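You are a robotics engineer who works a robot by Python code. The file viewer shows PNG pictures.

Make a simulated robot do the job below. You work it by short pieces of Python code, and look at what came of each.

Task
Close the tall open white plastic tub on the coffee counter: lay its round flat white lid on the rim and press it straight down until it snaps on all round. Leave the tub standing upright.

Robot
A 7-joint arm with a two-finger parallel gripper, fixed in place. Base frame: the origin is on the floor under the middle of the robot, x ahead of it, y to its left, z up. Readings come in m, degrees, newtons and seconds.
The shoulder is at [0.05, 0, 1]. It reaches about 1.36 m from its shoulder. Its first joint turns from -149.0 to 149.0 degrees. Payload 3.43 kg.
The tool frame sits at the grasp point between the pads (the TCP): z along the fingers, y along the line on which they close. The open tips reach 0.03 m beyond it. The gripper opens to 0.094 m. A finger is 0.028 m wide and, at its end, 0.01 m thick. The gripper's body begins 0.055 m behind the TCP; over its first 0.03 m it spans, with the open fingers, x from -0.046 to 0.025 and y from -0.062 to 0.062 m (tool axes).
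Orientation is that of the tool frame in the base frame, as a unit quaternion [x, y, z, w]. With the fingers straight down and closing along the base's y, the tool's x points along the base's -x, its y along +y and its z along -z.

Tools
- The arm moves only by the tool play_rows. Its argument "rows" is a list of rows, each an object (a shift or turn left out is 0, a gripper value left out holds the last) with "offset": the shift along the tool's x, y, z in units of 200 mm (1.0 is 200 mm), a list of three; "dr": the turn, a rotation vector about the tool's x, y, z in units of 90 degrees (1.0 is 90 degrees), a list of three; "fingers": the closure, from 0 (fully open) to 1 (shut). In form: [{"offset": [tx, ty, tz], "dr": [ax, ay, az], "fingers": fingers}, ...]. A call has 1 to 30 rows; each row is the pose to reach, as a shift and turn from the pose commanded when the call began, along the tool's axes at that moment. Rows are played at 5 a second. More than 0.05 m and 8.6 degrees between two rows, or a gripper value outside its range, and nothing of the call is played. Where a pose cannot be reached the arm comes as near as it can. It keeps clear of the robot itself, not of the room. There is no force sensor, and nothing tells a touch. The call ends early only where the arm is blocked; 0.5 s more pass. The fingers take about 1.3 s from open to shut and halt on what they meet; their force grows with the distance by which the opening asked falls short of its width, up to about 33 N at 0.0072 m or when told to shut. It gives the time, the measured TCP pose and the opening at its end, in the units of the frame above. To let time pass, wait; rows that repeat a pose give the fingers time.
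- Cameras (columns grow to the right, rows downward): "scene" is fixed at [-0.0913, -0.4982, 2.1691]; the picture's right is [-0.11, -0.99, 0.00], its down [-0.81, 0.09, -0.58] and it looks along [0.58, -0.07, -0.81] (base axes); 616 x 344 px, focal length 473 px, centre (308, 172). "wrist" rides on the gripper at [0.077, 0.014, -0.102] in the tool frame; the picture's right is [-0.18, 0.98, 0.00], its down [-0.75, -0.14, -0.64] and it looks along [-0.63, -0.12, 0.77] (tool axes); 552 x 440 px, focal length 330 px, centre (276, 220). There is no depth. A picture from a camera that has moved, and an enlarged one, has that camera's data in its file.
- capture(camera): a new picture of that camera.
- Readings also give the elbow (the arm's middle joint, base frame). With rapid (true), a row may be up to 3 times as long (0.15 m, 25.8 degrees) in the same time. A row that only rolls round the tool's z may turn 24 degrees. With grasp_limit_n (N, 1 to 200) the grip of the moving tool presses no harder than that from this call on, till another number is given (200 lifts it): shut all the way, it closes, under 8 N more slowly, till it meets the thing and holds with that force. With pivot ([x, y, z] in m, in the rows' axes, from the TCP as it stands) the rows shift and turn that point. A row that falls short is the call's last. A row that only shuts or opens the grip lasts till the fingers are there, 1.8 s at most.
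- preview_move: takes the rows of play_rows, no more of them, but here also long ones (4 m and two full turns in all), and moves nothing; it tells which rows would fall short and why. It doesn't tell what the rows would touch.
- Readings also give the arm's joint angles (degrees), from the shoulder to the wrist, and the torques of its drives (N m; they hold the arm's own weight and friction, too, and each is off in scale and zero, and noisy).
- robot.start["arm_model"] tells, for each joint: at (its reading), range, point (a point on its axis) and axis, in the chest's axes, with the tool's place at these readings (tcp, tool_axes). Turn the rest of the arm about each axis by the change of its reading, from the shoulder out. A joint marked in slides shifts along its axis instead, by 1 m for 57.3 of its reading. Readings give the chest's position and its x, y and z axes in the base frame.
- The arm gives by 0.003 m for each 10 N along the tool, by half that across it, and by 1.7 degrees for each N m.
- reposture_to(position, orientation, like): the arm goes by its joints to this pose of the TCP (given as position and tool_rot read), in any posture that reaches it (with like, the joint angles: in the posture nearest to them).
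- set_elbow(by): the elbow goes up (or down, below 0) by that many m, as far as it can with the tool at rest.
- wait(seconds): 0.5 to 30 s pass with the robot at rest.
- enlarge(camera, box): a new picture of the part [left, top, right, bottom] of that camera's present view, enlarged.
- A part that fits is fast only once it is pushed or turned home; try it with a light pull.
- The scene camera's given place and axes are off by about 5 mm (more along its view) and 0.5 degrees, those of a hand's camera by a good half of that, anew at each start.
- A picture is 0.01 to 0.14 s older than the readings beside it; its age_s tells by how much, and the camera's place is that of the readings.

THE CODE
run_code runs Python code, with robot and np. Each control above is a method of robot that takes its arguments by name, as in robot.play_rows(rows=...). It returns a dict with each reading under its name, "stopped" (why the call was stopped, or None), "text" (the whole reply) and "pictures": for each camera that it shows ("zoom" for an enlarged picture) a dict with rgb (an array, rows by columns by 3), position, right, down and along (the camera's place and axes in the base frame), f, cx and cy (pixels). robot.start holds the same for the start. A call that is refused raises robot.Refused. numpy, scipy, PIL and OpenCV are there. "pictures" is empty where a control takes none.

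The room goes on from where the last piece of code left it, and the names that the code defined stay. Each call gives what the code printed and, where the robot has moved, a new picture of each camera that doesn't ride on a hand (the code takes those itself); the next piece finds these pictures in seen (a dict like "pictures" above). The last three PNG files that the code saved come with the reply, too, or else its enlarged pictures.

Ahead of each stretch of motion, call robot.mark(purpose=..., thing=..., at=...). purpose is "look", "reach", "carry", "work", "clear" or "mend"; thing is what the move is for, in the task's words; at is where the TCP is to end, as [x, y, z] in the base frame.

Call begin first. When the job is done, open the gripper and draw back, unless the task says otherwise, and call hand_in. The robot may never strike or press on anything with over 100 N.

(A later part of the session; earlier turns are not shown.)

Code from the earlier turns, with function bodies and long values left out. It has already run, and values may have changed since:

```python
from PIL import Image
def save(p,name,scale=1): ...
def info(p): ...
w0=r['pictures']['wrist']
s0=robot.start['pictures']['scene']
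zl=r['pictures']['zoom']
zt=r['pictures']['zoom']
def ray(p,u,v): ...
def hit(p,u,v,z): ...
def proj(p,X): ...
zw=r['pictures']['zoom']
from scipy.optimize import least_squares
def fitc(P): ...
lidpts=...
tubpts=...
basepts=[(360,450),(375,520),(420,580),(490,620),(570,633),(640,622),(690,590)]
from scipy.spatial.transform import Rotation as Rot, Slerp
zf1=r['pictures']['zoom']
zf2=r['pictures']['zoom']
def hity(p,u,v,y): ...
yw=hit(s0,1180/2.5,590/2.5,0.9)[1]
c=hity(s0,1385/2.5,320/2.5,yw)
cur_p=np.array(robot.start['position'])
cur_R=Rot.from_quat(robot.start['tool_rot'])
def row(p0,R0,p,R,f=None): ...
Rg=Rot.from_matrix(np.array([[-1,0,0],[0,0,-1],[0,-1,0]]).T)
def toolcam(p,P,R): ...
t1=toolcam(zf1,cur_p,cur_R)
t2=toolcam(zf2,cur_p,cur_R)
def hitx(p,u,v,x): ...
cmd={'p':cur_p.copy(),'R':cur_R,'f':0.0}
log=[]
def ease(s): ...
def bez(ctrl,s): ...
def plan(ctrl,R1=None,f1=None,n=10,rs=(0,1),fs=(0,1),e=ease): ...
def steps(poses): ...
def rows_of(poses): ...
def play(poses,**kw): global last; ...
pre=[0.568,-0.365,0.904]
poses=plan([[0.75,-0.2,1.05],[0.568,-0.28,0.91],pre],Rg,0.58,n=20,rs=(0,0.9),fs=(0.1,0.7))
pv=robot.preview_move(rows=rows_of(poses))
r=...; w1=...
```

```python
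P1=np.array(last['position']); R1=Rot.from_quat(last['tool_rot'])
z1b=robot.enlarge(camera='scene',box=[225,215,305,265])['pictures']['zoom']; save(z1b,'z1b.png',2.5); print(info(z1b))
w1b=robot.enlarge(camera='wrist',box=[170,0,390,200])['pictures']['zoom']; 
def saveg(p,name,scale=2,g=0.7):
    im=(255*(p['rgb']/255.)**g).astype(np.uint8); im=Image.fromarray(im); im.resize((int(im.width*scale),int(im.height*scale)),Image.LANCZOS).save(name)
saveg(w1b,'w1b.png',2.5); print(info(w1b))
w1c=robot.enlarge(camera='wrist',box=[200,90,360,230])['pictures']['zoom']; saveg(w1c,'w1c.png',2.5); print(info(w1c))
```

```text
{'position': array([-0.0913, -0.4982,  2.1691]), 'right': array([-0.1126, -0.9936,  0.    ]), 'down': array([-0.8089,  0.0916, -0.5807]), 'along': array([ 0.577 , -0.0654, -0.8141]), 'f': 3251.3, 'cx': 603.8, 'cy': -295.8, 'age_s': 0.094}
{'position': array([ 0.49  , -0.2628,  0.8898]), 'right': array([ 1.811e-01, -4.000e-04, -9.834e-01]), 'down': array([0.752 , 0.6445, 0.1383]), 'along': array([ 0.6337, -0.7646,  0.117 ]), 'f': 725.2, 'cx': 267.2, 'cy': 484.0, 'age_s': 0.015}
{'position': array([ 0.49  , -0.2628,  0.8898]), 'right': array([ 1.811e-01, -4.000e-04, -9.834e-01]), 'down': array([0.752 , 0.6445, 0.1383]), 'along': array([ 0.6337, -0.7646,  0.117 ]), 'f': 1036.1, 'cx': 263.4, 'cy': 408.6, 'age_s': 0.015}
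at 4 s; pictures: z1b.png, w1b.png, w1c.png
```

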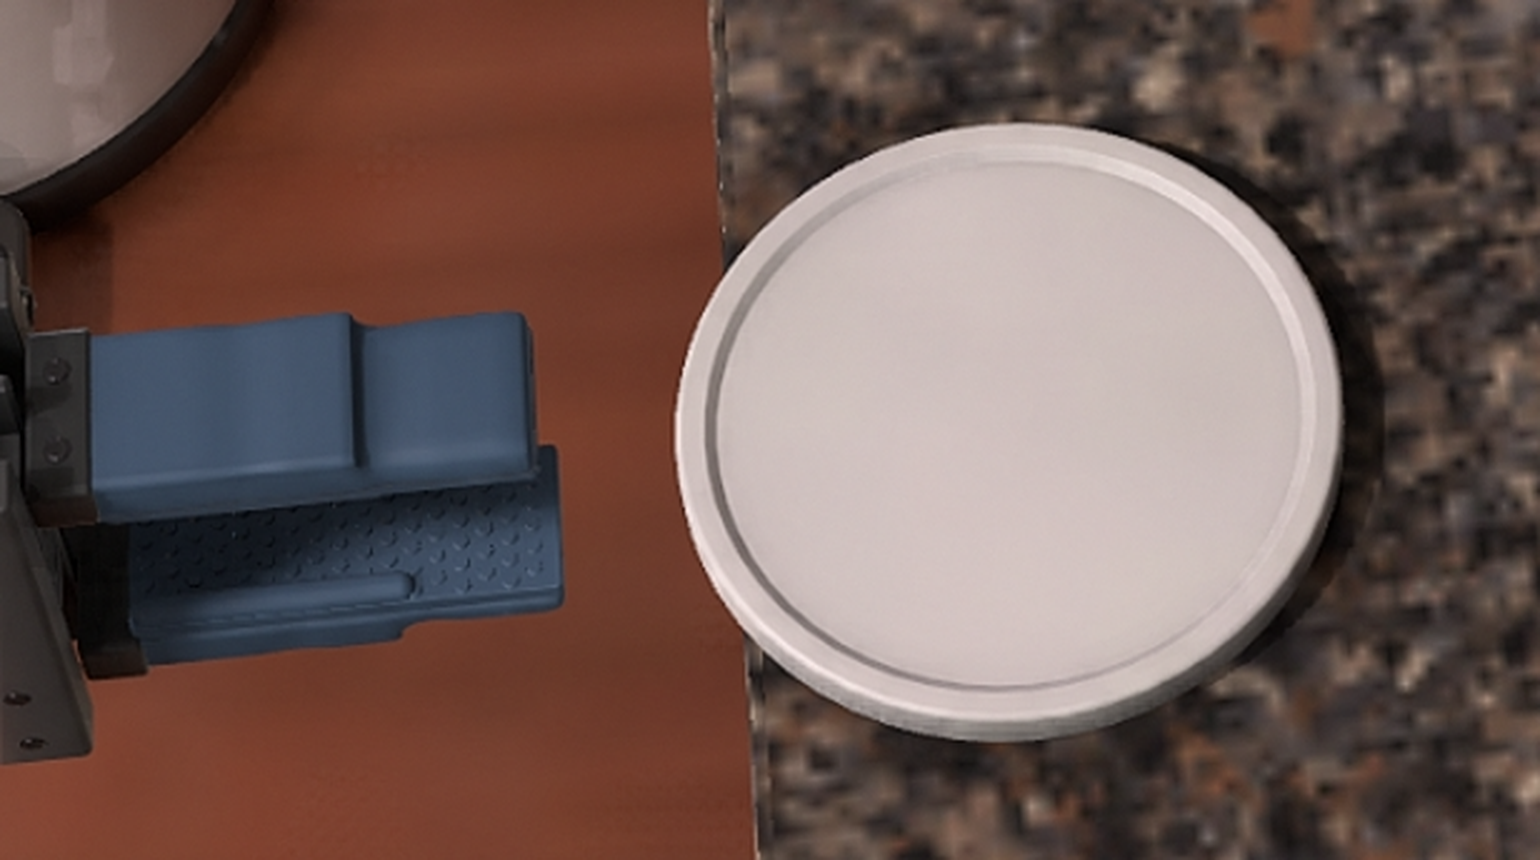

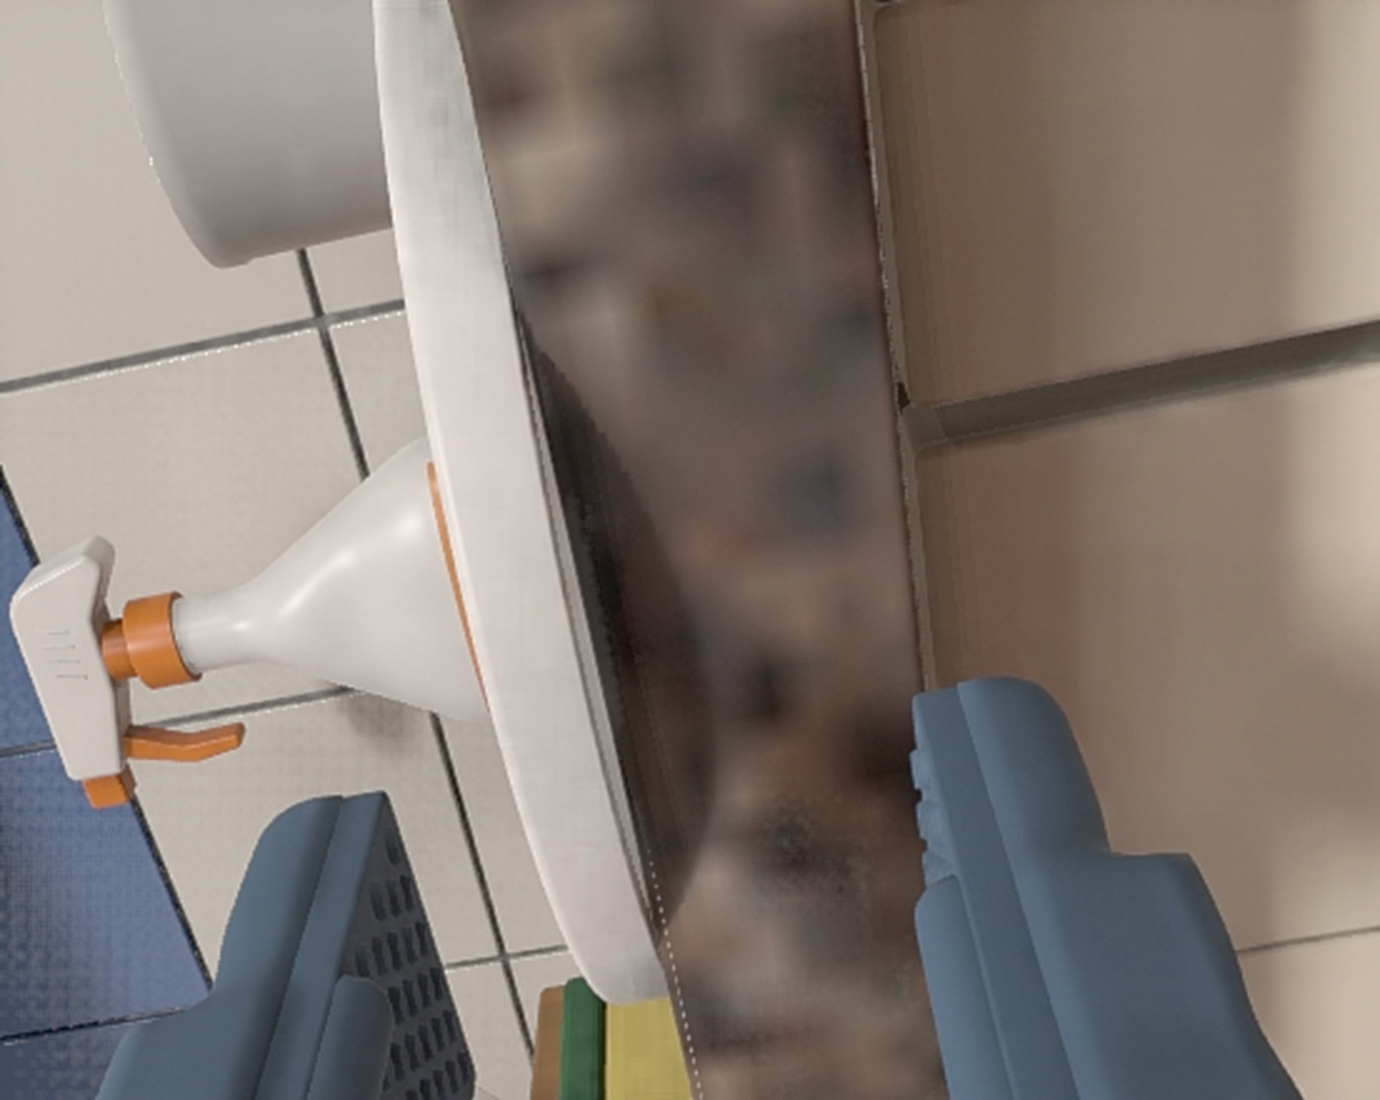

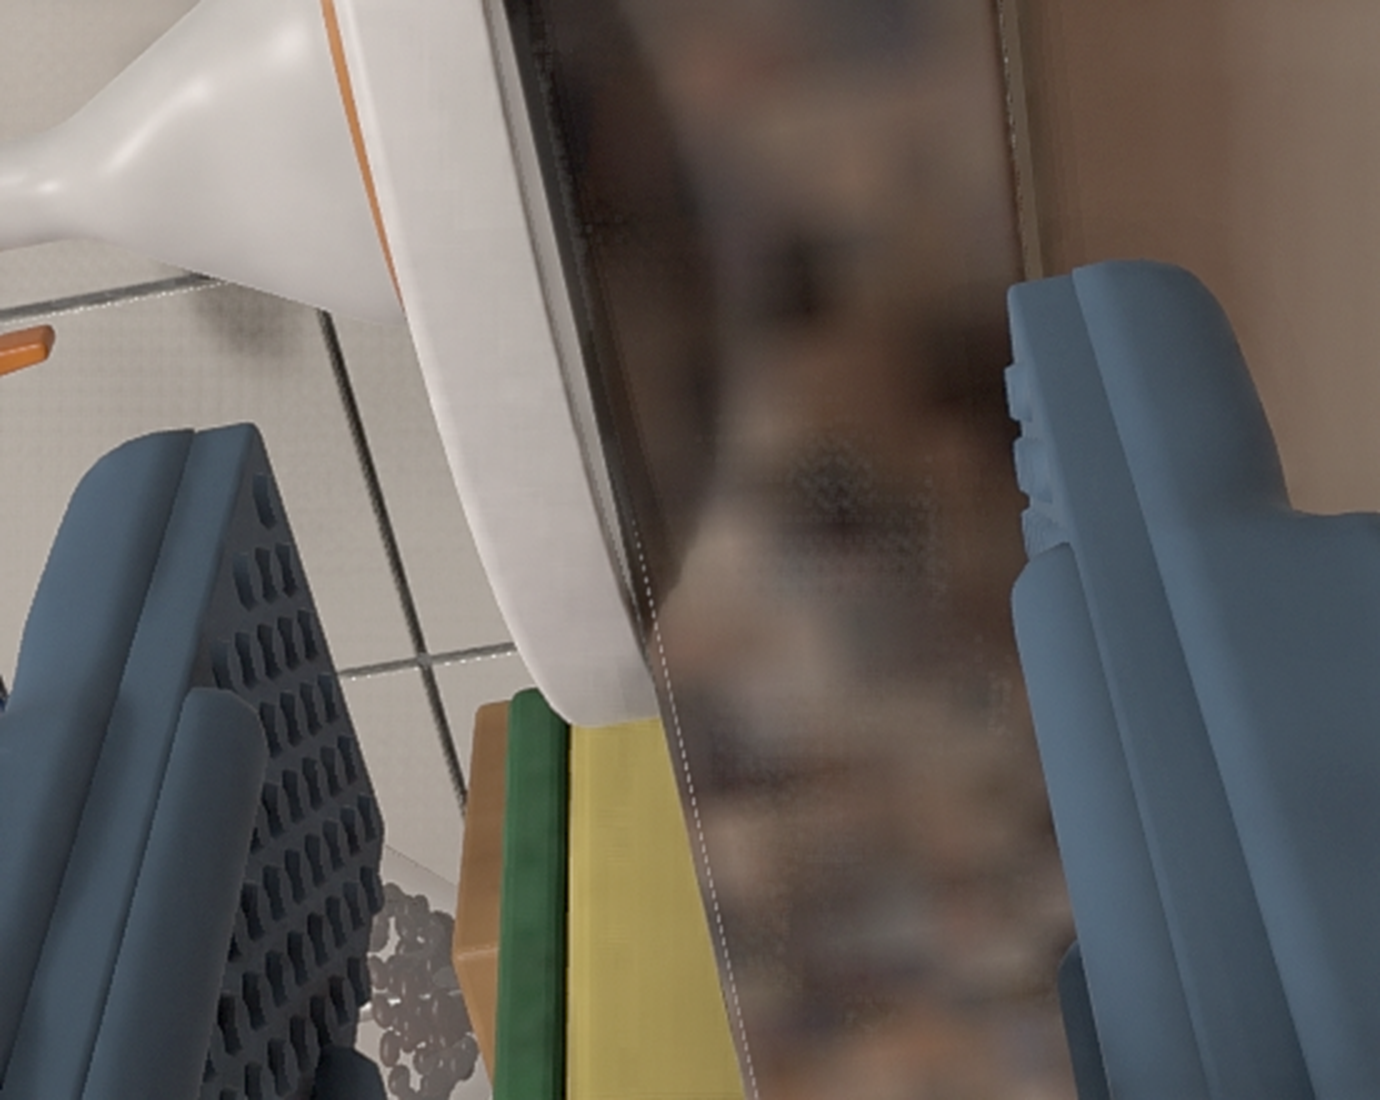

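```python
P0=np.array(robot.start['position']); R0=Rot.from_quat(robot.start['tool_rot'])
def cs(p,q):   # corrected scene camera
    c=dict(p); dR=Rot.from_rotvec(q[3:6]); c['position']=np.array(p['position'])+q[:3]
    for k in ['right','down','along']: c[k]=dR.apply(np.array(p[k]))
    return c
def cw(p,q,R): # corrected wrist camera (errors in tool frame)
    c=dict(p); dR=Rot.from_rotvec(R.apply(q[3:6])); c['position']=np.array(p['position'])+R.apply(q[:3])
    for k in ['right','down','along']: c[k]=dR.apply(np.array(p[k]))
    return c
TH=np.linspace(0,2*np.pi,721)
def circ(c,r,n=None):
    C=np.stack([np.cos(TH),np.sin(TH),0*TH],1)*r
    if n is not None: C=n.apply(C)
    return C+np.array(c)
def dcurve(U,pts):
    pts=np.array(pts,float); A=U[:-1]; B=U[1:]; out=[]
    for p in pts:
        d=B-A; t=np.clip(((p-A)*d).sum(1)/((d*d).sum(1)+1e-12),0,1); Q=A+d*t[:,None]; e=p-Q; i=np.argmin((e*e).sum(1))
        out.append((d[i,0]*e[i,1]-d[i,1]*e[i,0])/np.linalg.norm(d[i]))
    return np.array(out)
def near_half(C,cam,c):
    v=np.array(cam['position'])[:2]-np.array(c)[:2]; a=np.arctan2(v[1],v[0]); return a
def arc(c,r,a0,half,n=None):
    t=np.linspace(a0-half,a0+half,361); C=np.stack([np.cos(t),np.sin(t),0*t],1)*r
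    if n is not None: C=n.apply(C)
    return C+np.array(c)
names=['s']*6+['w']*6+['lx','ly','lr','zc','lh','ey','es','dg','zt','tx','ty','tz','tr','br']
x0=np.r_[np.zeros(12),0.568,-0.475,0.0574,0.903,0.008,-0.428,0,0.002,0.03,0.557,-0.905,1.04,0.0545,0.0525]
def res(x,verbose=False):
    qs,qw=x[:6],x[6:12]; lx,ly,lr,zc,lh,ey,es,dg,ztip,tx,ty,tz,tr,br=x[12:26]
    o={}
    o['prior']=np.r_[qs[:3]/0.005,qs[3:]/np.radians(0.4),qw[:3]/0.0025,qw[3:]/np.radians(0.25),(ztip-0.03)/0.001,es/0.002]
    def F(P,R,w,sx,sy): return P+R.apply([sx*0.014,sy*(w/2+dg),ztip])
    a=cw(zf1,qw,R0); b=cw(zf2,qw,R0); c=cw(w1c,qw,R1); d=cw(w1b,qw,R1)
    o['f0']=np.r_[(2*proj(a,[F(P0,R0,.0942,1,-1),F(P0,R0,.0942,-1,-1)])-[[682,134],[806,408]]).ravel(),(2*proj(b,[F(P0,R0,.0942,1,1),F(P0,R0,.0942,-1,1)])-[[274,103],[265,440]]).ravel()]/5
    o['f1']=(2.5*proj(c,[F(P1,R1,.0393,1,-1),F(P1,R1,.0393,-1,-1),F(P1,R1,.0393,1,1)])-[[255,421],[386,840],[1006,286]]).ravel()/6
    s=cs(z1b,qs)
    o['fs']=(2.5*proj(s,[F(P1,R1,.0393,-1,1),F(P1,R1,.0393,1,1),F(P1,R1,.0393,1,-1)])-[[557,445],[565,596],[541,477]]).ravel()/4
    l=cs(zl,qs)
    o['lid_s']=dcurve(2*proj(l,circ([lx,ly,zc+lh-0.0005],lr)),[p for p in lidpts if p[1]<440])/1.5
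    o['lid_sb']=dcurve(2*proj(l,circ([lx,ly,zc],lr)),[(610,593),(520,579),(700,581),(770,546),(450,543)])/1.5
    a0=near_half(None,d,[lx,ly])
    o['lid_wt']=dcurve(2.5*proj(d,arc([lx,ly,zc+lh],lr-0.0005,a0,1.3)),[(374,10),(392,230),(428,440),(488,715),(545,910)])/3
    o['lid_wb']=dcurve(2.5*proj(d,arc([lx,ly,zc],lr,a0,1.3)),[(450,10),(500,230),(550,540),(600,770)])/3
    o['lid_side']=np.array([2.5*proj(c,circ([lx,ly,zc+0.002],lr))[:,1].max()-721])/3
    E=np.array([[xx,ey+es*(xx-0.57),zc] for xx in np.linspace(0.2,1.5,30)])
    o['edge_s']=np.r_[dcurve(2.5*proj(s,E),[(708,10),(720,250),(745,660),(756,850)])/3, dcurve(2.5*proj(cs(s0,qs),E),[(632,137),(670,858)])/2]
    o['edge_w0']=dcurve(2*proj(cw(zw,qw,R0),E[14:]),[(0,218),(150,440),(345,722)])/4
    o['edge_w1']=dcurve(2.5*proj(c,E[6:]),[(665,720),(745,1095)])/4
    t=cs(zt,qs)
    o['tub_s']=dcurve(2*proj(t,circ([tx,ty,tz],tr)),tubpts)/2
    o['tub_b']=dcurve(2*proj(t,circ([tx,ty,zc+0.002],br)),basepts)/2
    o['tub_w']=dcurve(2.5*proj(d,arc([tx,ty,tz],tr,near_half(None,d,[tx,ty]),1.6)),[(105,0),(150,160),(190,238),(225,266)])/2
    if verbose:
        for k,v in o.items(): print(k,v.round(1))
    return np.concatenate(list(o.values()))
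sol=least_squares(res,x0,x_scale=0.001); X=sol.x; res(X,True)
sd=np.sqrt(np.diag(np.linalg.inv(sol.jac.T@sol.jac)))
for n,v,e in zip(names,X,sd): print(n,round(v,4),round(e,4))
```

```text
prior [-0.6  0.7 -0.1  0.3 -0.   1.1 -1.1 -0.2  1.4 -0.2 -0.   1.9 -0.1 -0.2]
f0 [ 1.1  3.1  1.8  3.1  0.6  2.7  0.6 -0.2]
f1 [-1.5 -1.7 -1.1 -2.8 -1.  -2.4]
fs [ 0.4  0.6  0.1 -1.3  0.1  1.2]
lid_s [-1.  -0.1  0.9 -0.5 -1.5  1.7  1.3 -3.6]
lid_sb [ 0.1 -0.4  2.   1.3 -1.5]
lid_wt [ 1.2  0.4  0.6 -0.3 -1.7]
lid_wb [-6.   1.9  0.5  0.1]
lid_side [-0.5]
edge_s [-0.3 -0.7  0.1  0.2  0.3 -0.6]
edge_w0 [ 0.1  0.3 -0.2]
edge_w1 [-2.5 -0.9]
tub_s [ 0.8  0.4 -1.1  0.6  0.3 -0.5  0.1  1.1 -0.9  0.2 -0.1 -0.7]
tub_b [-0.8  0.4  1.2  0.2 -0.9  0.1 -0.1]
tub_w [ 1.5 -0.9 -0.5  0.4]
s -0.003 0.004
s 0.0034 0.0034
s -0.0003 0.0047
s 0.0019 0.0024
s -0.0003 0.0027
s 0.0076 0.0023
w -0.0028 0.0006
w -0.0005 0.0004
w 0.0034 0.0009
w -0.001 0.0022
w -0.0001 0.0028
w 0.0081 0.0019
lx 0.5603 0.0004
ly -0.4752 0.0007
lr 0.0572 0.0002
zc 0.9106 0.0002
lh 0.0086 0.0002
ey -0.4274 0.0007
es -0.0005 0.0017
dg 0.0009 0.0002
zt 0.0299 0.0007
tx 0.5513 0.0014
ty -0.9011 0.0019
tz 1.0527 0.0011
tr 0.0538 0.0003
br 0.0524 0.0005
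at 4 s; pictures: none, as the robot has not moved
```

```python
t3=toolcam(w1c,P1,R1); print(info(t3))
for u,v in [(255,421),(386,840),(1006,286),(192,428),(1072,270)]: print((u,v),hit(t3,u/2.5,v/2.5,0.03).round(4), hitx(t3,u/2.5,v/2.5,0.014).round(4))
# overlay of gripper body in both wrist pictures to see whether the camera sits the same
a=np.asarray(w0['rgb']).astype(float); b=np.asarray(w1['rgb']).astype(float)
ov=np.stack([a.mean(2)/a.mean(2)[300:].mean(),b.mean(2)/b.mean(2)[300:].mean(),b.mean(2)/b.mean(2)[300:].mean()],2)*90
Image.fromarray(np.clip(ov,0,255).astype(np.uint8)).resize((1104,880),Image.LANCZOS).save('ov.png')
```

```text
{'position': array([ 0.07597784,  0.01402462, -0.1031714 ]), 'right': array([-0.18388385,  0.98288242, -0.00134868]), 'down': array([-0.75523639, -0.14224848, -0.63983943]), 'along': array([-0.62903264, -0.11661758,  0.76850252]), 'f': 1036.1, 'cx': 263.4, 'cy': 408.6, 'age_s': 0.015}
(255, 421) [ 0.0142 -0.0204  0.03  ] [ 0.014  -0.0205  0.0305]
(386, 840) [-0.0152 -0.0204  0.03  ] [ 0.014  -0.0094 -0.0126]
(1006, 286) [0.0144 0.0218 0.03  ] [0.014  0.0219 0.0309]
(192, 428) [ 0.0145 -0.024   0.03  ] [ 0.014  -0.0242  0.031 ]
(1072, 270) [0.0147 0.0254 0.03  ] [0.014  0.0255 0.0314]
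at 4 s; pictures: ov.png
```

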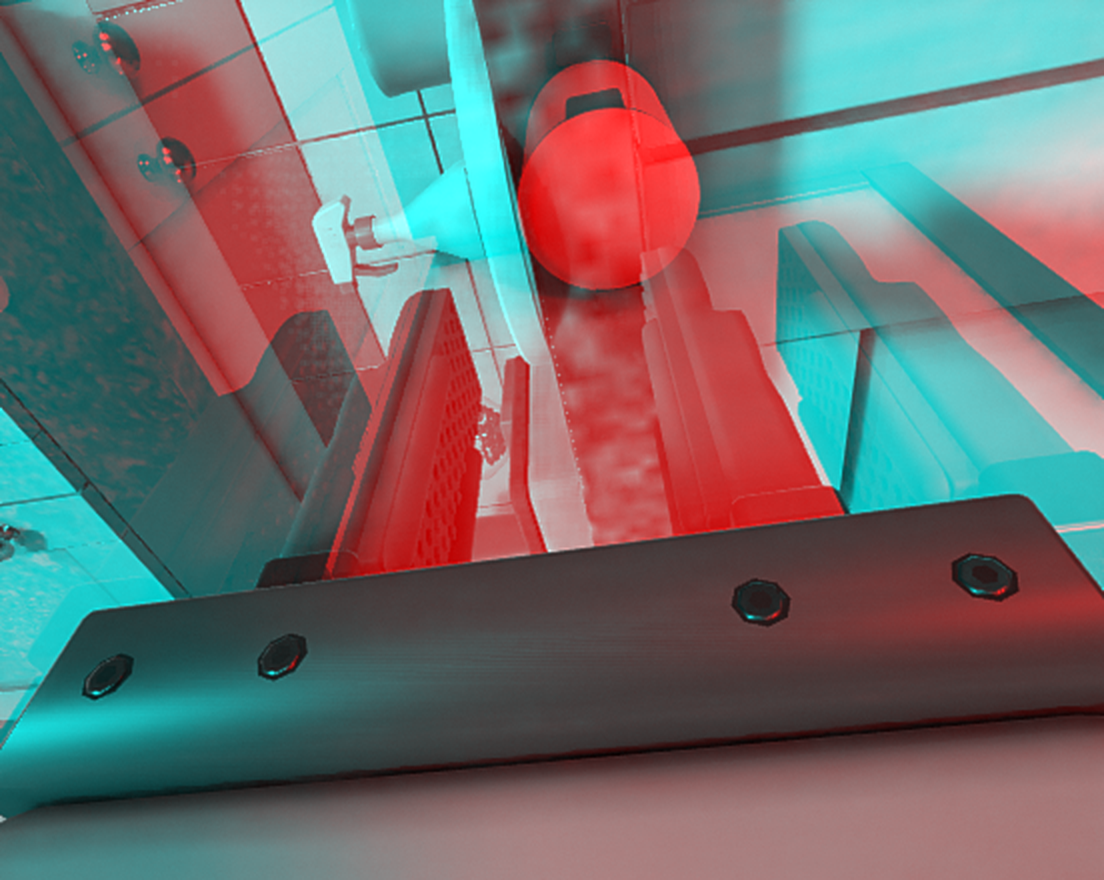

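```python
def camM(p): return Rot.from_matrix(np.stack([p['right'],p['down'],p['along']],1))
Rtc=R0.inv()*camM(w0); ptc=np.array([0.077,0.014,-0.102])
def toolpose(p):
    R=camM(p)*Rtc.inv(); return np.array(p['position'])-R.apply(ptc),R
P0,R0=toolpose(w0); P1,R1=toolpose(w1); print(P0,P1,np.degrees((R1*Rg.inv()).as_rotvec()))
sol=least_squares(res,x0,x_scale=0.001); X=sol.x; res(X,True)
sd=np.sqrt(np.diag(np.linalg.inv(sol.jac.T@sol.jac)))
for n,v,e in zip(names,X,sd): print(n,round(v,4),round(e,4))
```

```text
[ 0.975  -0.1561  1.163 ] [ 0.56740595 -0.36451033  0.90366823] [-0.05092486  0.16497877  0.20578459]
prior [-0.4  0.7 -0.2  0.3 -0.   1.1 -1.4 -0.2  1.6 -0.1  0.1  1.8  0.1 -0.4]
f0 [-0.1  0.7  0.8  1.2 -0.3  0.1 -0.1 -2.3]
f1 [-0.5  0.4 -0.  -0.5  0.4 -0.1]
fs [-0.1  0.  -0.4 -1.8 -0.4  0.8]
lid_s [-0.8  0.1  0.9 -0.2 -1.4  1.8  1.6 -3.7]
lid_sb [ 0.1 -0.4  2.   1.2 -1.4]
lid_wt [ 1.3  0.5  0.7 -0.3 -1.6]
lid_wb [-6.   1.9  0.5  0.1]
lid_side [0.2]
edge_s [-0.3 -0.8  0.   0.2  0.2 -0.6]
edge_w0 [ 0.2  0.4 -0.2]
edge_w1 [-2.5 -1. ]
tub_s [ 0.7  0.3 -1.1  0.5  0.2 -0.5  0.1  1.1 -0.9  0.3 -0.1 -0.8]
tub_b [-0.8  0.4  1.2  0.2 -0.9  0.1 -0.1]
tub_w [ 1.5 -0.9 -0.6  0.2]
s -0.0019 0.004
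s 0.0034 0.0034
s -0.001 0.0047
s 0.0023 0.0024
s -0.0 0.0027
s 0.0075 0.0023
w -0.0034 0.0006
w -0.0005 0.0004
w 0.004 0.0009
w -0.0005 0.0022
w 0.0004 0.0028
w 0.0079 0.0019
lx 0.5605 0.0004
ly -0.4747 0.0007
lr 0.0571 0.0002
zc 0.9106 0.0002
lh 0.0086 0.0002
ey -0.4269 0.0007
es -0.0008 0.0017
dg 0.0008 0.0002
zt 0.0301 0.0007
tx 0.5514 0.0014
ty -0.9003 0.0019
tz 1.0527 0.0011
tr 0.0538 0.0003
br 0.0523 0.0005
at 4 s; pictures: none, as the robot has not moved
```

```python
g=[0.561,-0.3952,0.9155]
robot.mark(purpose='reach',thing='lid',at=g)
poses=plan([[0.561,-0.375,0.9155],g],None,0.75,n=6,fs=(0.1,0.9))
r=play(poses)
w2=robot.enlarge(camera='wrist',box=[200,90,360,230])['pictures']['zoom']; saveg(w2,'w2.png',2); 
P2,R2=toolpose(w2); print(P2,np.degrees((R2*Rg.inv()).as_rotvec()))
z2=robot.enlarge(camera='scene',box=[225,215,305,265])['pictures']['zoom']; save(z2,'z2.png',2.5)
```

```text
t: 6.3
position: [0.5606, -0.3968, 0.9148]
tool_rot: [0.003, -0.707, 0.708, -0.001]
grip_width: 0.0279
joint angles: [21.1, 81.1, 0.3, 2.7, -93.5, -68.9, 9.4]
joint torques: [2.9, 10.05, -6.44, -5.95, -0.87, -0.2, -0.51]
elbow: [0.469, -0.1588, 0.9293]
joints allow a turn about the tool's z of: [160.0, -180.0]
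chest position: [0.0, 0.0, 0.9996]
chest axes: [[1.0, 0.0, 0.0], [0.0, 1.0, 0.0], [0.0, 0.0, 1.0]]
stopped None cmd [ 0.561  -0.3952  0.9155] err mm [-0.4 -1.6 -0.7] rot err [-0.08  0.16  0.32]
[ 0.55991238 -0.39660691  0.91605745] [0.0317463  0.06390606 0.2232357 ]
at 6 s; pictures: scene, w2.png, z2.png
```

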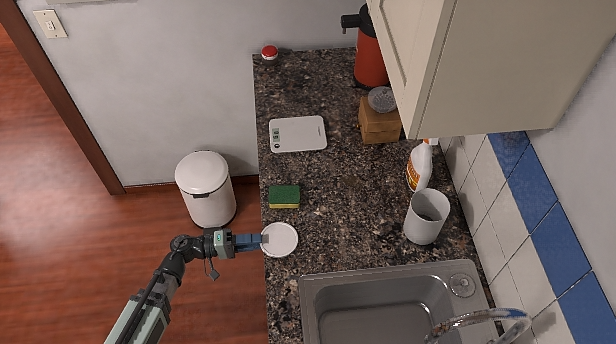

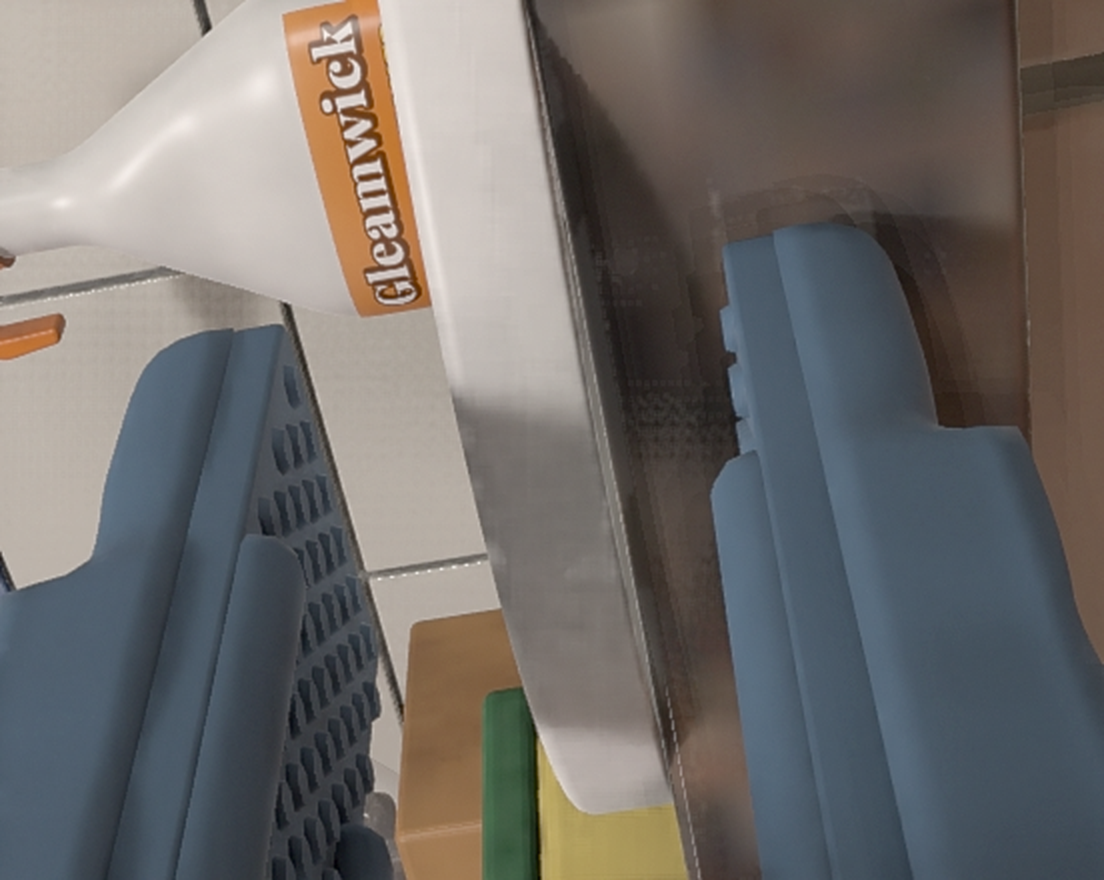

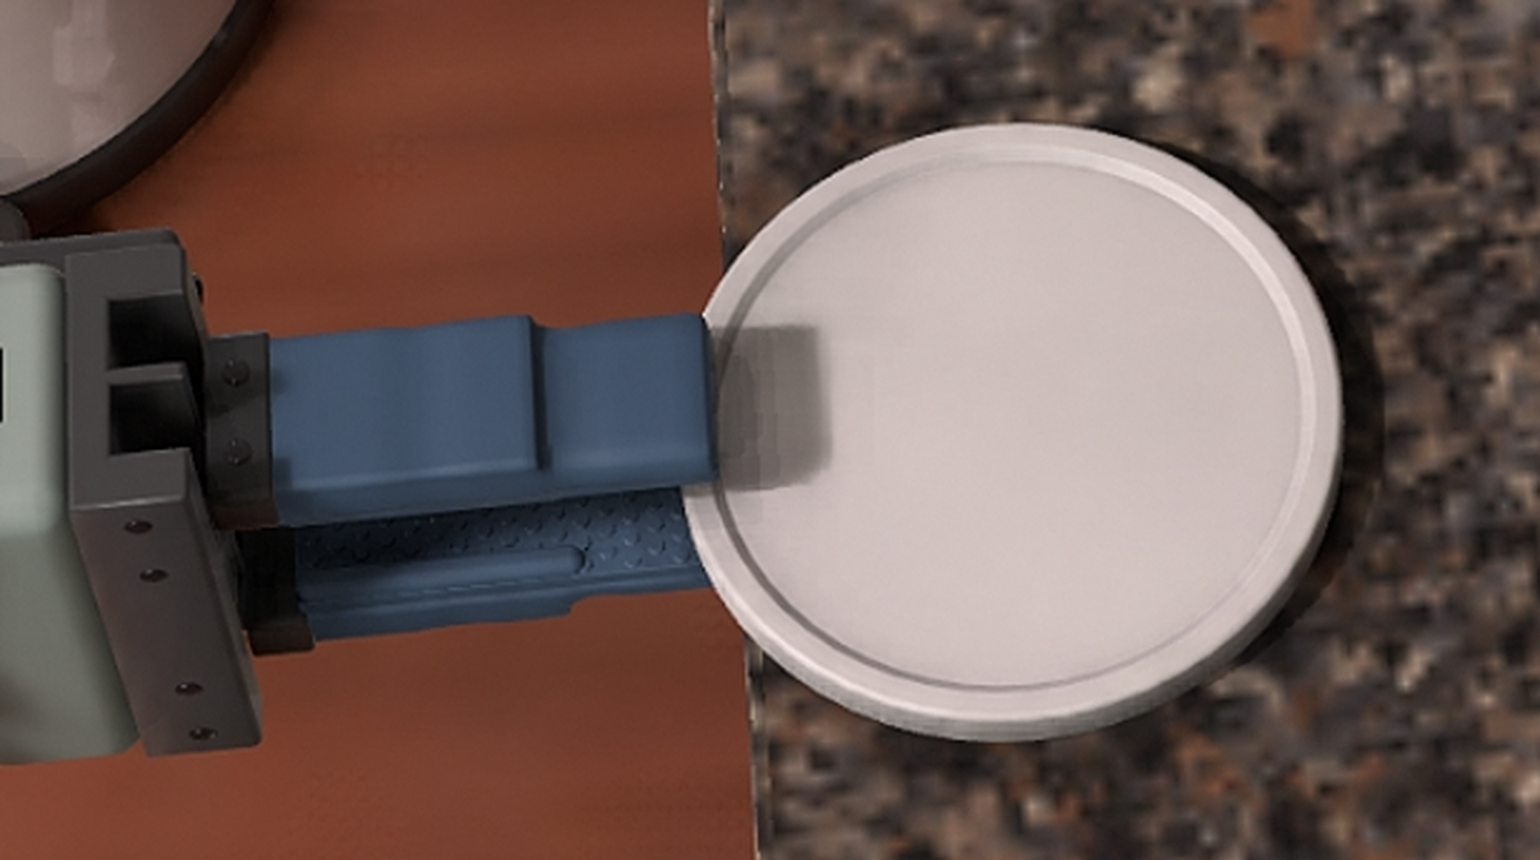

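```python
r=play([(cmd['p'],cmd['R'],1.0)])
w3=robot.enlarge(camera='wrist',box=[170,0,390,230])['pictures']['zoom']; saveg(w3,'w3.png',2); 
P3,R3=toolpose(w3); print(P3,np.degrees((R3*Rg.inv()).as_rotvec()))
z3=robot.enlarge(camera='scene',box=[225,215,305,265])['pictures']['zoom']; save(z3,'z3.png',2.5)
```

```text
t: 6.9
position: [0.5606, -0.3968, 0.9148]
tool_rot: [0.003, -0.707, 0.708, -0.001]
grip_width: 0.0088
joint angles: [21.1, 81.1, 0.3, 2.7, -93.4, -68.9, 9.4]
joint torques: [2.78, 8.92, -6.72, -5.88, -0.88, -0.29, -0.45]
elbow: [0.469, -0.1588, 0.9293]
joints allow a turn about the tool's z of: [160.0, -180.0]
chest position: [0.0, 0.0, 0.9996]
chest axes: [[1.0, 0.0, 0.0], [0.0, 1.0, 0.0], [0.0, 0.0, 1.0]]
stopped None cmd [ 0.561  -0.3952  0.9155] err mm [-0.4 -1.6 -0.7] rot err [-0.08  0.16  0.32]
[ 0.55990177 -0.39661583  0.91605123] [0.03714531 0.06140554 0.21760404]
at 7 s; pictures: scene, w3.png, z3.png
```

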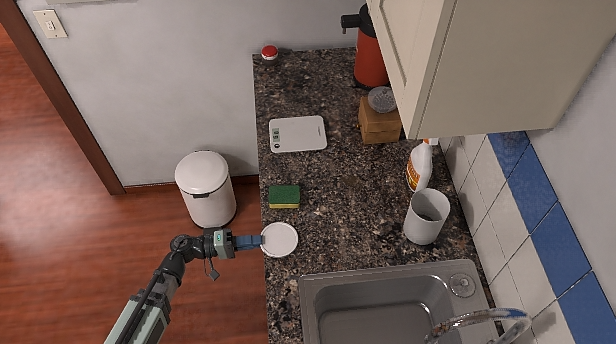

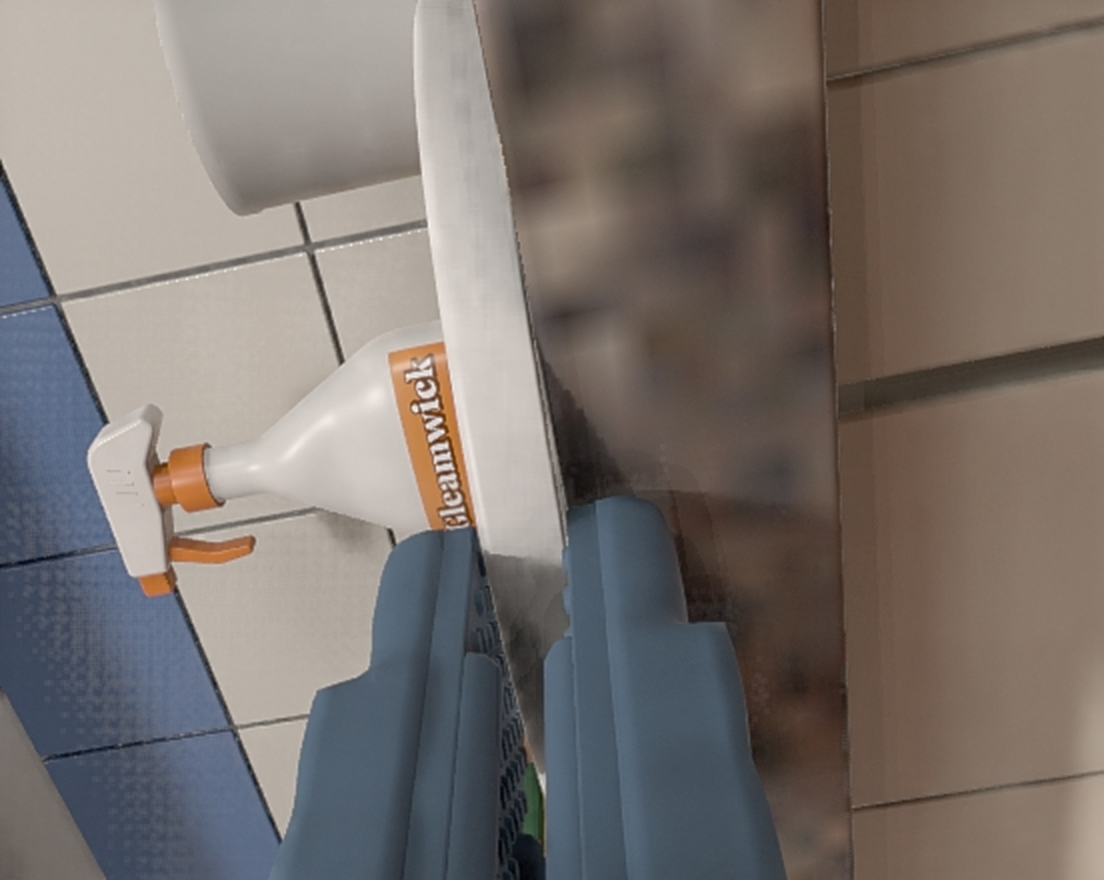

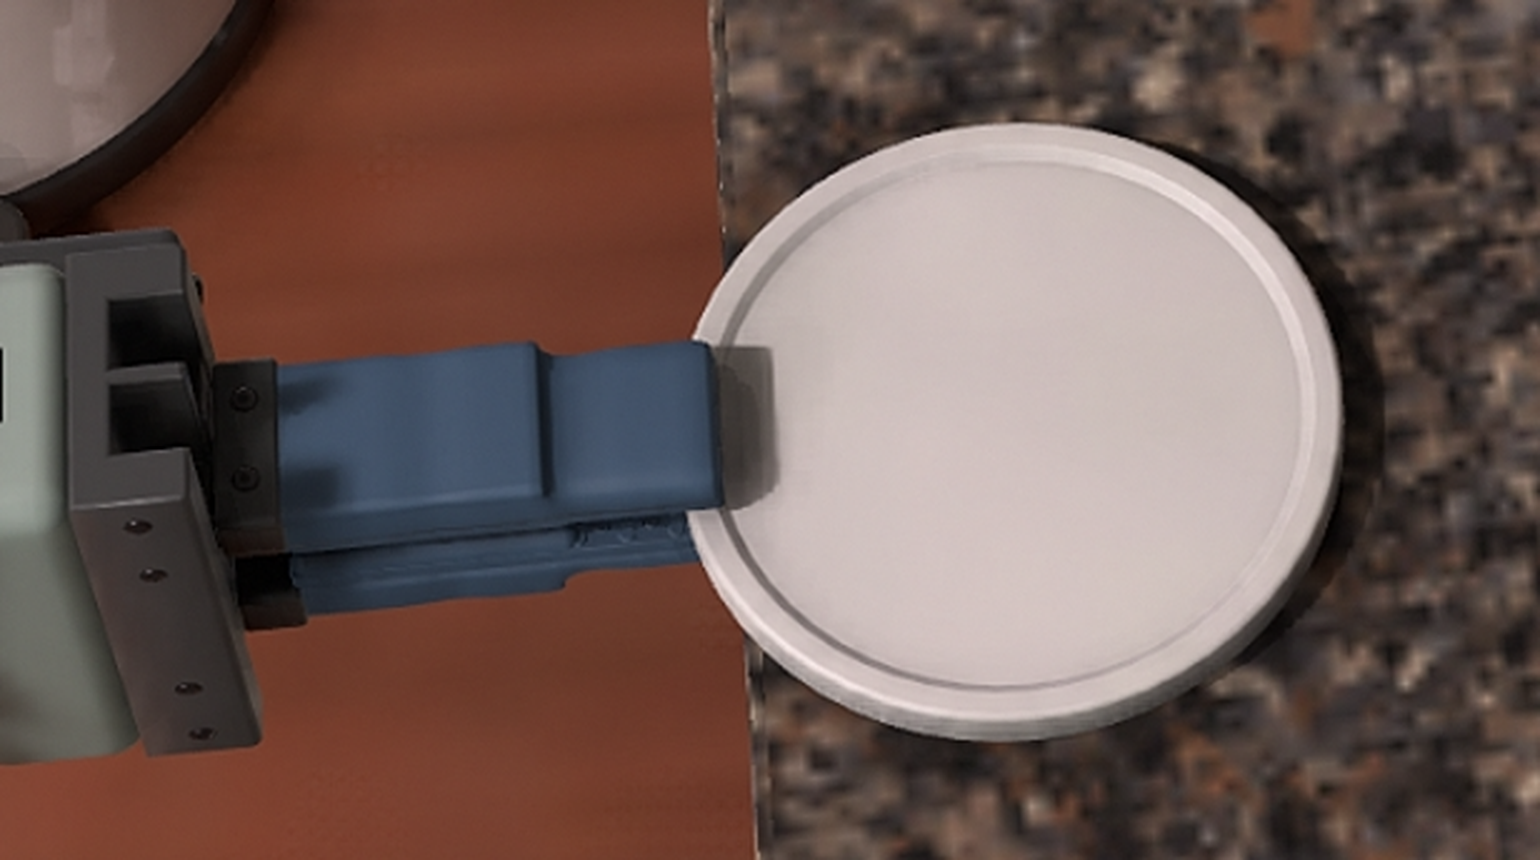

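```python
def Rt(deg): return Rot.from_rotvec([np.radians(deg),0,0])*Rg
tgt=[0.552,-0.68,1.11]
poses=plan([[0.561,-0.395,1.04],[0.558,-0.45,1.11],tgt],Rt(9),None,n=18,rs=(0.35,1.0))
print(steps(poses)); pv=robot.preview_move(rows=rows_of(poses)); print(pv['text'])
print(np.array([p for p,_,_ in poses]).round(3)[::2])
if 'every row is in reach' in pv['text']:
    robot.mark(purpose='carry',thing='lid',at=tgt)
    r=play(poses)
    w4=robot.capture(camera='wrist')['pictures']['wrist']; saveg(w4,'w4.png',2)
    P4,R4=toolpose(w4); print(P4,np.degrees((R4*cmd['R'].inv()).as_rotvec()))
    z4=robot.enlarge(camera='scene',box=[345,175,460,240])['pictures']['zoom']; save(z4,'z4.png',2.5)
```

```text
(np.float64(0.0340541380299036), np.float64(1.1469062751114019))
every row is in reach
[[ 0.561 -0.395  0.919]
 [ 0.561 -0.396  0.942]
 [ 0.561 -0.402  0.98 ]
 [ 0.56  -0.418  1.022]
 [ 0.559 -0.451  1.059]
 [ 0.557 -0.503  1.087]
 [ 0.555 -0.568  1.103]
 [ 0.553 -0.632  1.109]
 [ 0.552 -0.674  1.11 ]]
t: 10.9
position: [0.5526, -0.6818, 1.1092]
tool_rot: [-0.001, 0.76, -0.65, 0.0]
grip_width: 0.0087
joint angles: [43.9, 101.4, 5.0, 7.1, -68.0, -50.0, -23.1]
joint torques: [2.9, 13.77, 3.58, 1.51, -0.46, 0.4, -0.56]
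elbow: [0.4771, -0.4173, 1.1196]
joints allow a turn about the tool's z of: [190.0, -150.0]
chest position: [0.0, 0.0, 0.9996]
chest axes: [[1.0, 0.0, 0.0], [0.0, 1.0, 0.0], [0.0, 0.0, 1.0]]
stopped None cmd [ 0.552 -0.68   1.11 ] err mm [ 0.6 -1.8 -0.8] rot err [-0.08  0.07  0.09]
[ 0.55236087 -0.68019355  1.11026238] [-0.10305967 -0.07880126  0.25543336]
at 11 s; pictures: scene, w4.png, z4.png
```

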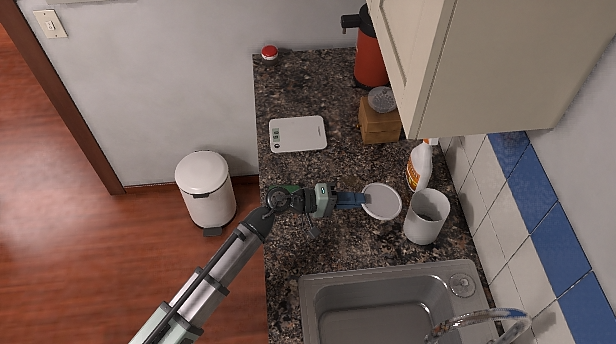

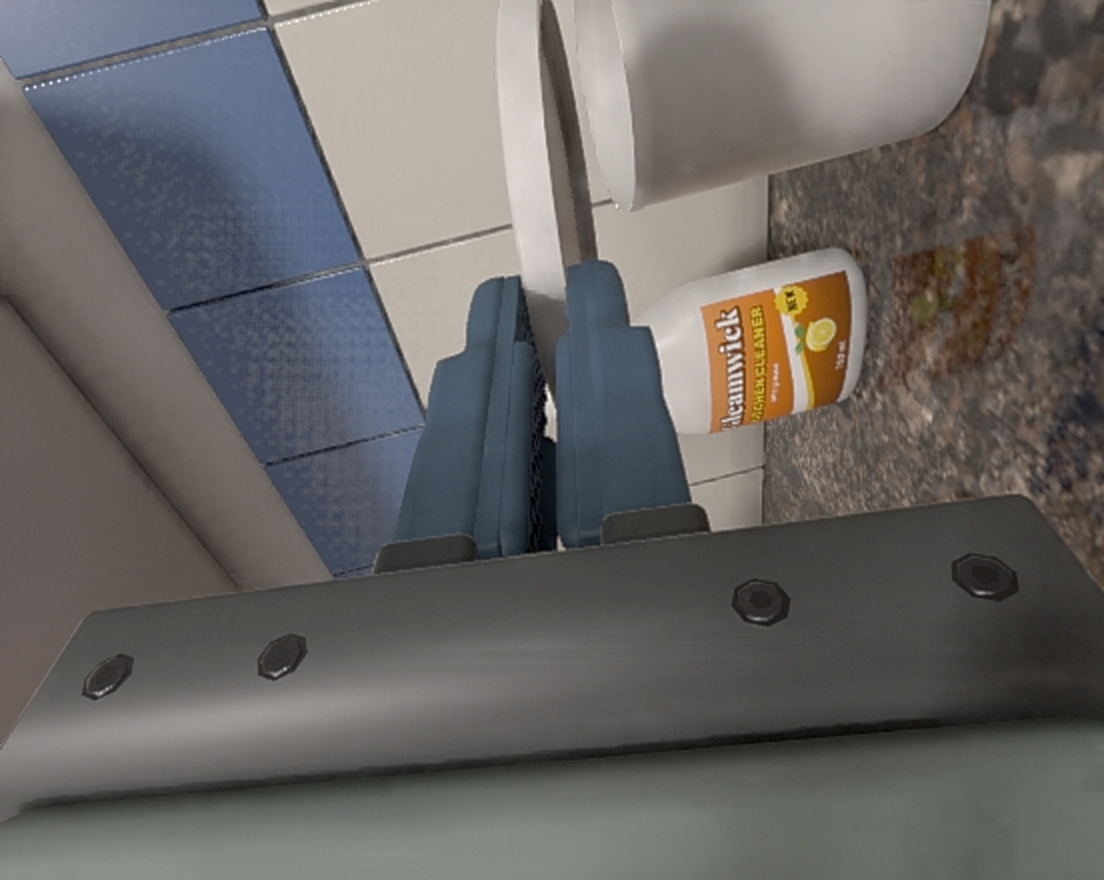

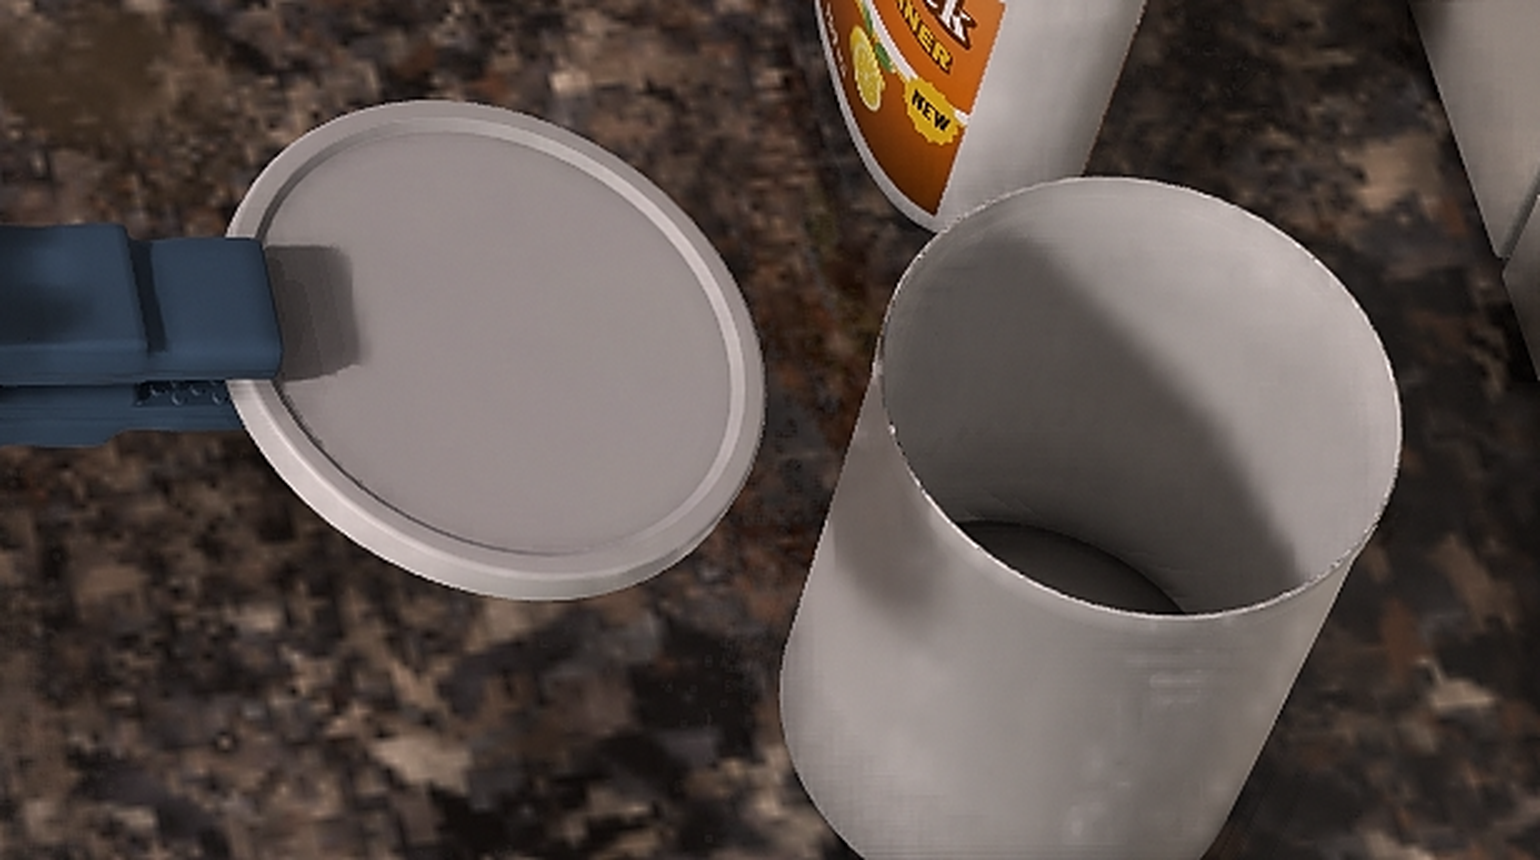

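```python
w4b=robot.enlarge(camera='wrist',box=[220,0,350,140])['pictures']['zoom']; saveg(w4b,'w4b.png',2.5,0.8)
w4c=robot.enlarge(camera='wrist',box=[255,60,345,135])['pictures']['zoom']; saveg(w4c,'w4c.png',2.5,0.6)
z4l=robot.enlarge(camera='scene',box=[340,175,425,228])['pictures']['zoom']
z4t=robot.enlarge(camera='scene',box=[390,183,475,250])['pictures']['zoom']
z4r=robot.enlarge(camera='scene',box=[390,180,475,232])['pictures']['zoom']
c=cs(z4,X[:6])
from PIL import ImageDraw
def overlay(p,curves,name,scale=2.5,g=0.8,step=8):
    im=(255*(p['rgb']/255.)**g).astype(np.uint8); im=Image.fromarray(im); im=im.resize((int(im.width*scale),int(im.height*scale)),Image.LANCZOS)
    d=ImageDraw.Draw(im)
    for C,col in curves:
        for u,v in (proj(p,C)*scale)[::step]: d.ellipse([u-1.2,v-1.2,u+1.2,v+1.2],fill=col)
    im.save(name)
lid_t=R3.inv().apply(np.array([X[12],X[13],X[15]+X[16]/2])-P3); print(lid_t)
Nl=R4*R3.inv(); lc=P4+R4.apply(lid_t); up=Nl.apply([0,0,1])
overlay(c,[(circ(lc+up*0.0043,0.0571,Nl),'red'),(circ(lc-up*0.0043,0.0571,Nl),'blue'),(circ(X[21:24],X[24]),'red')],'o4.png')
```

```text
[-0.00027183  0.00115038  0.07811375]
at 11 s; pictures: w4b.png, w4c.png, o4.png
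```

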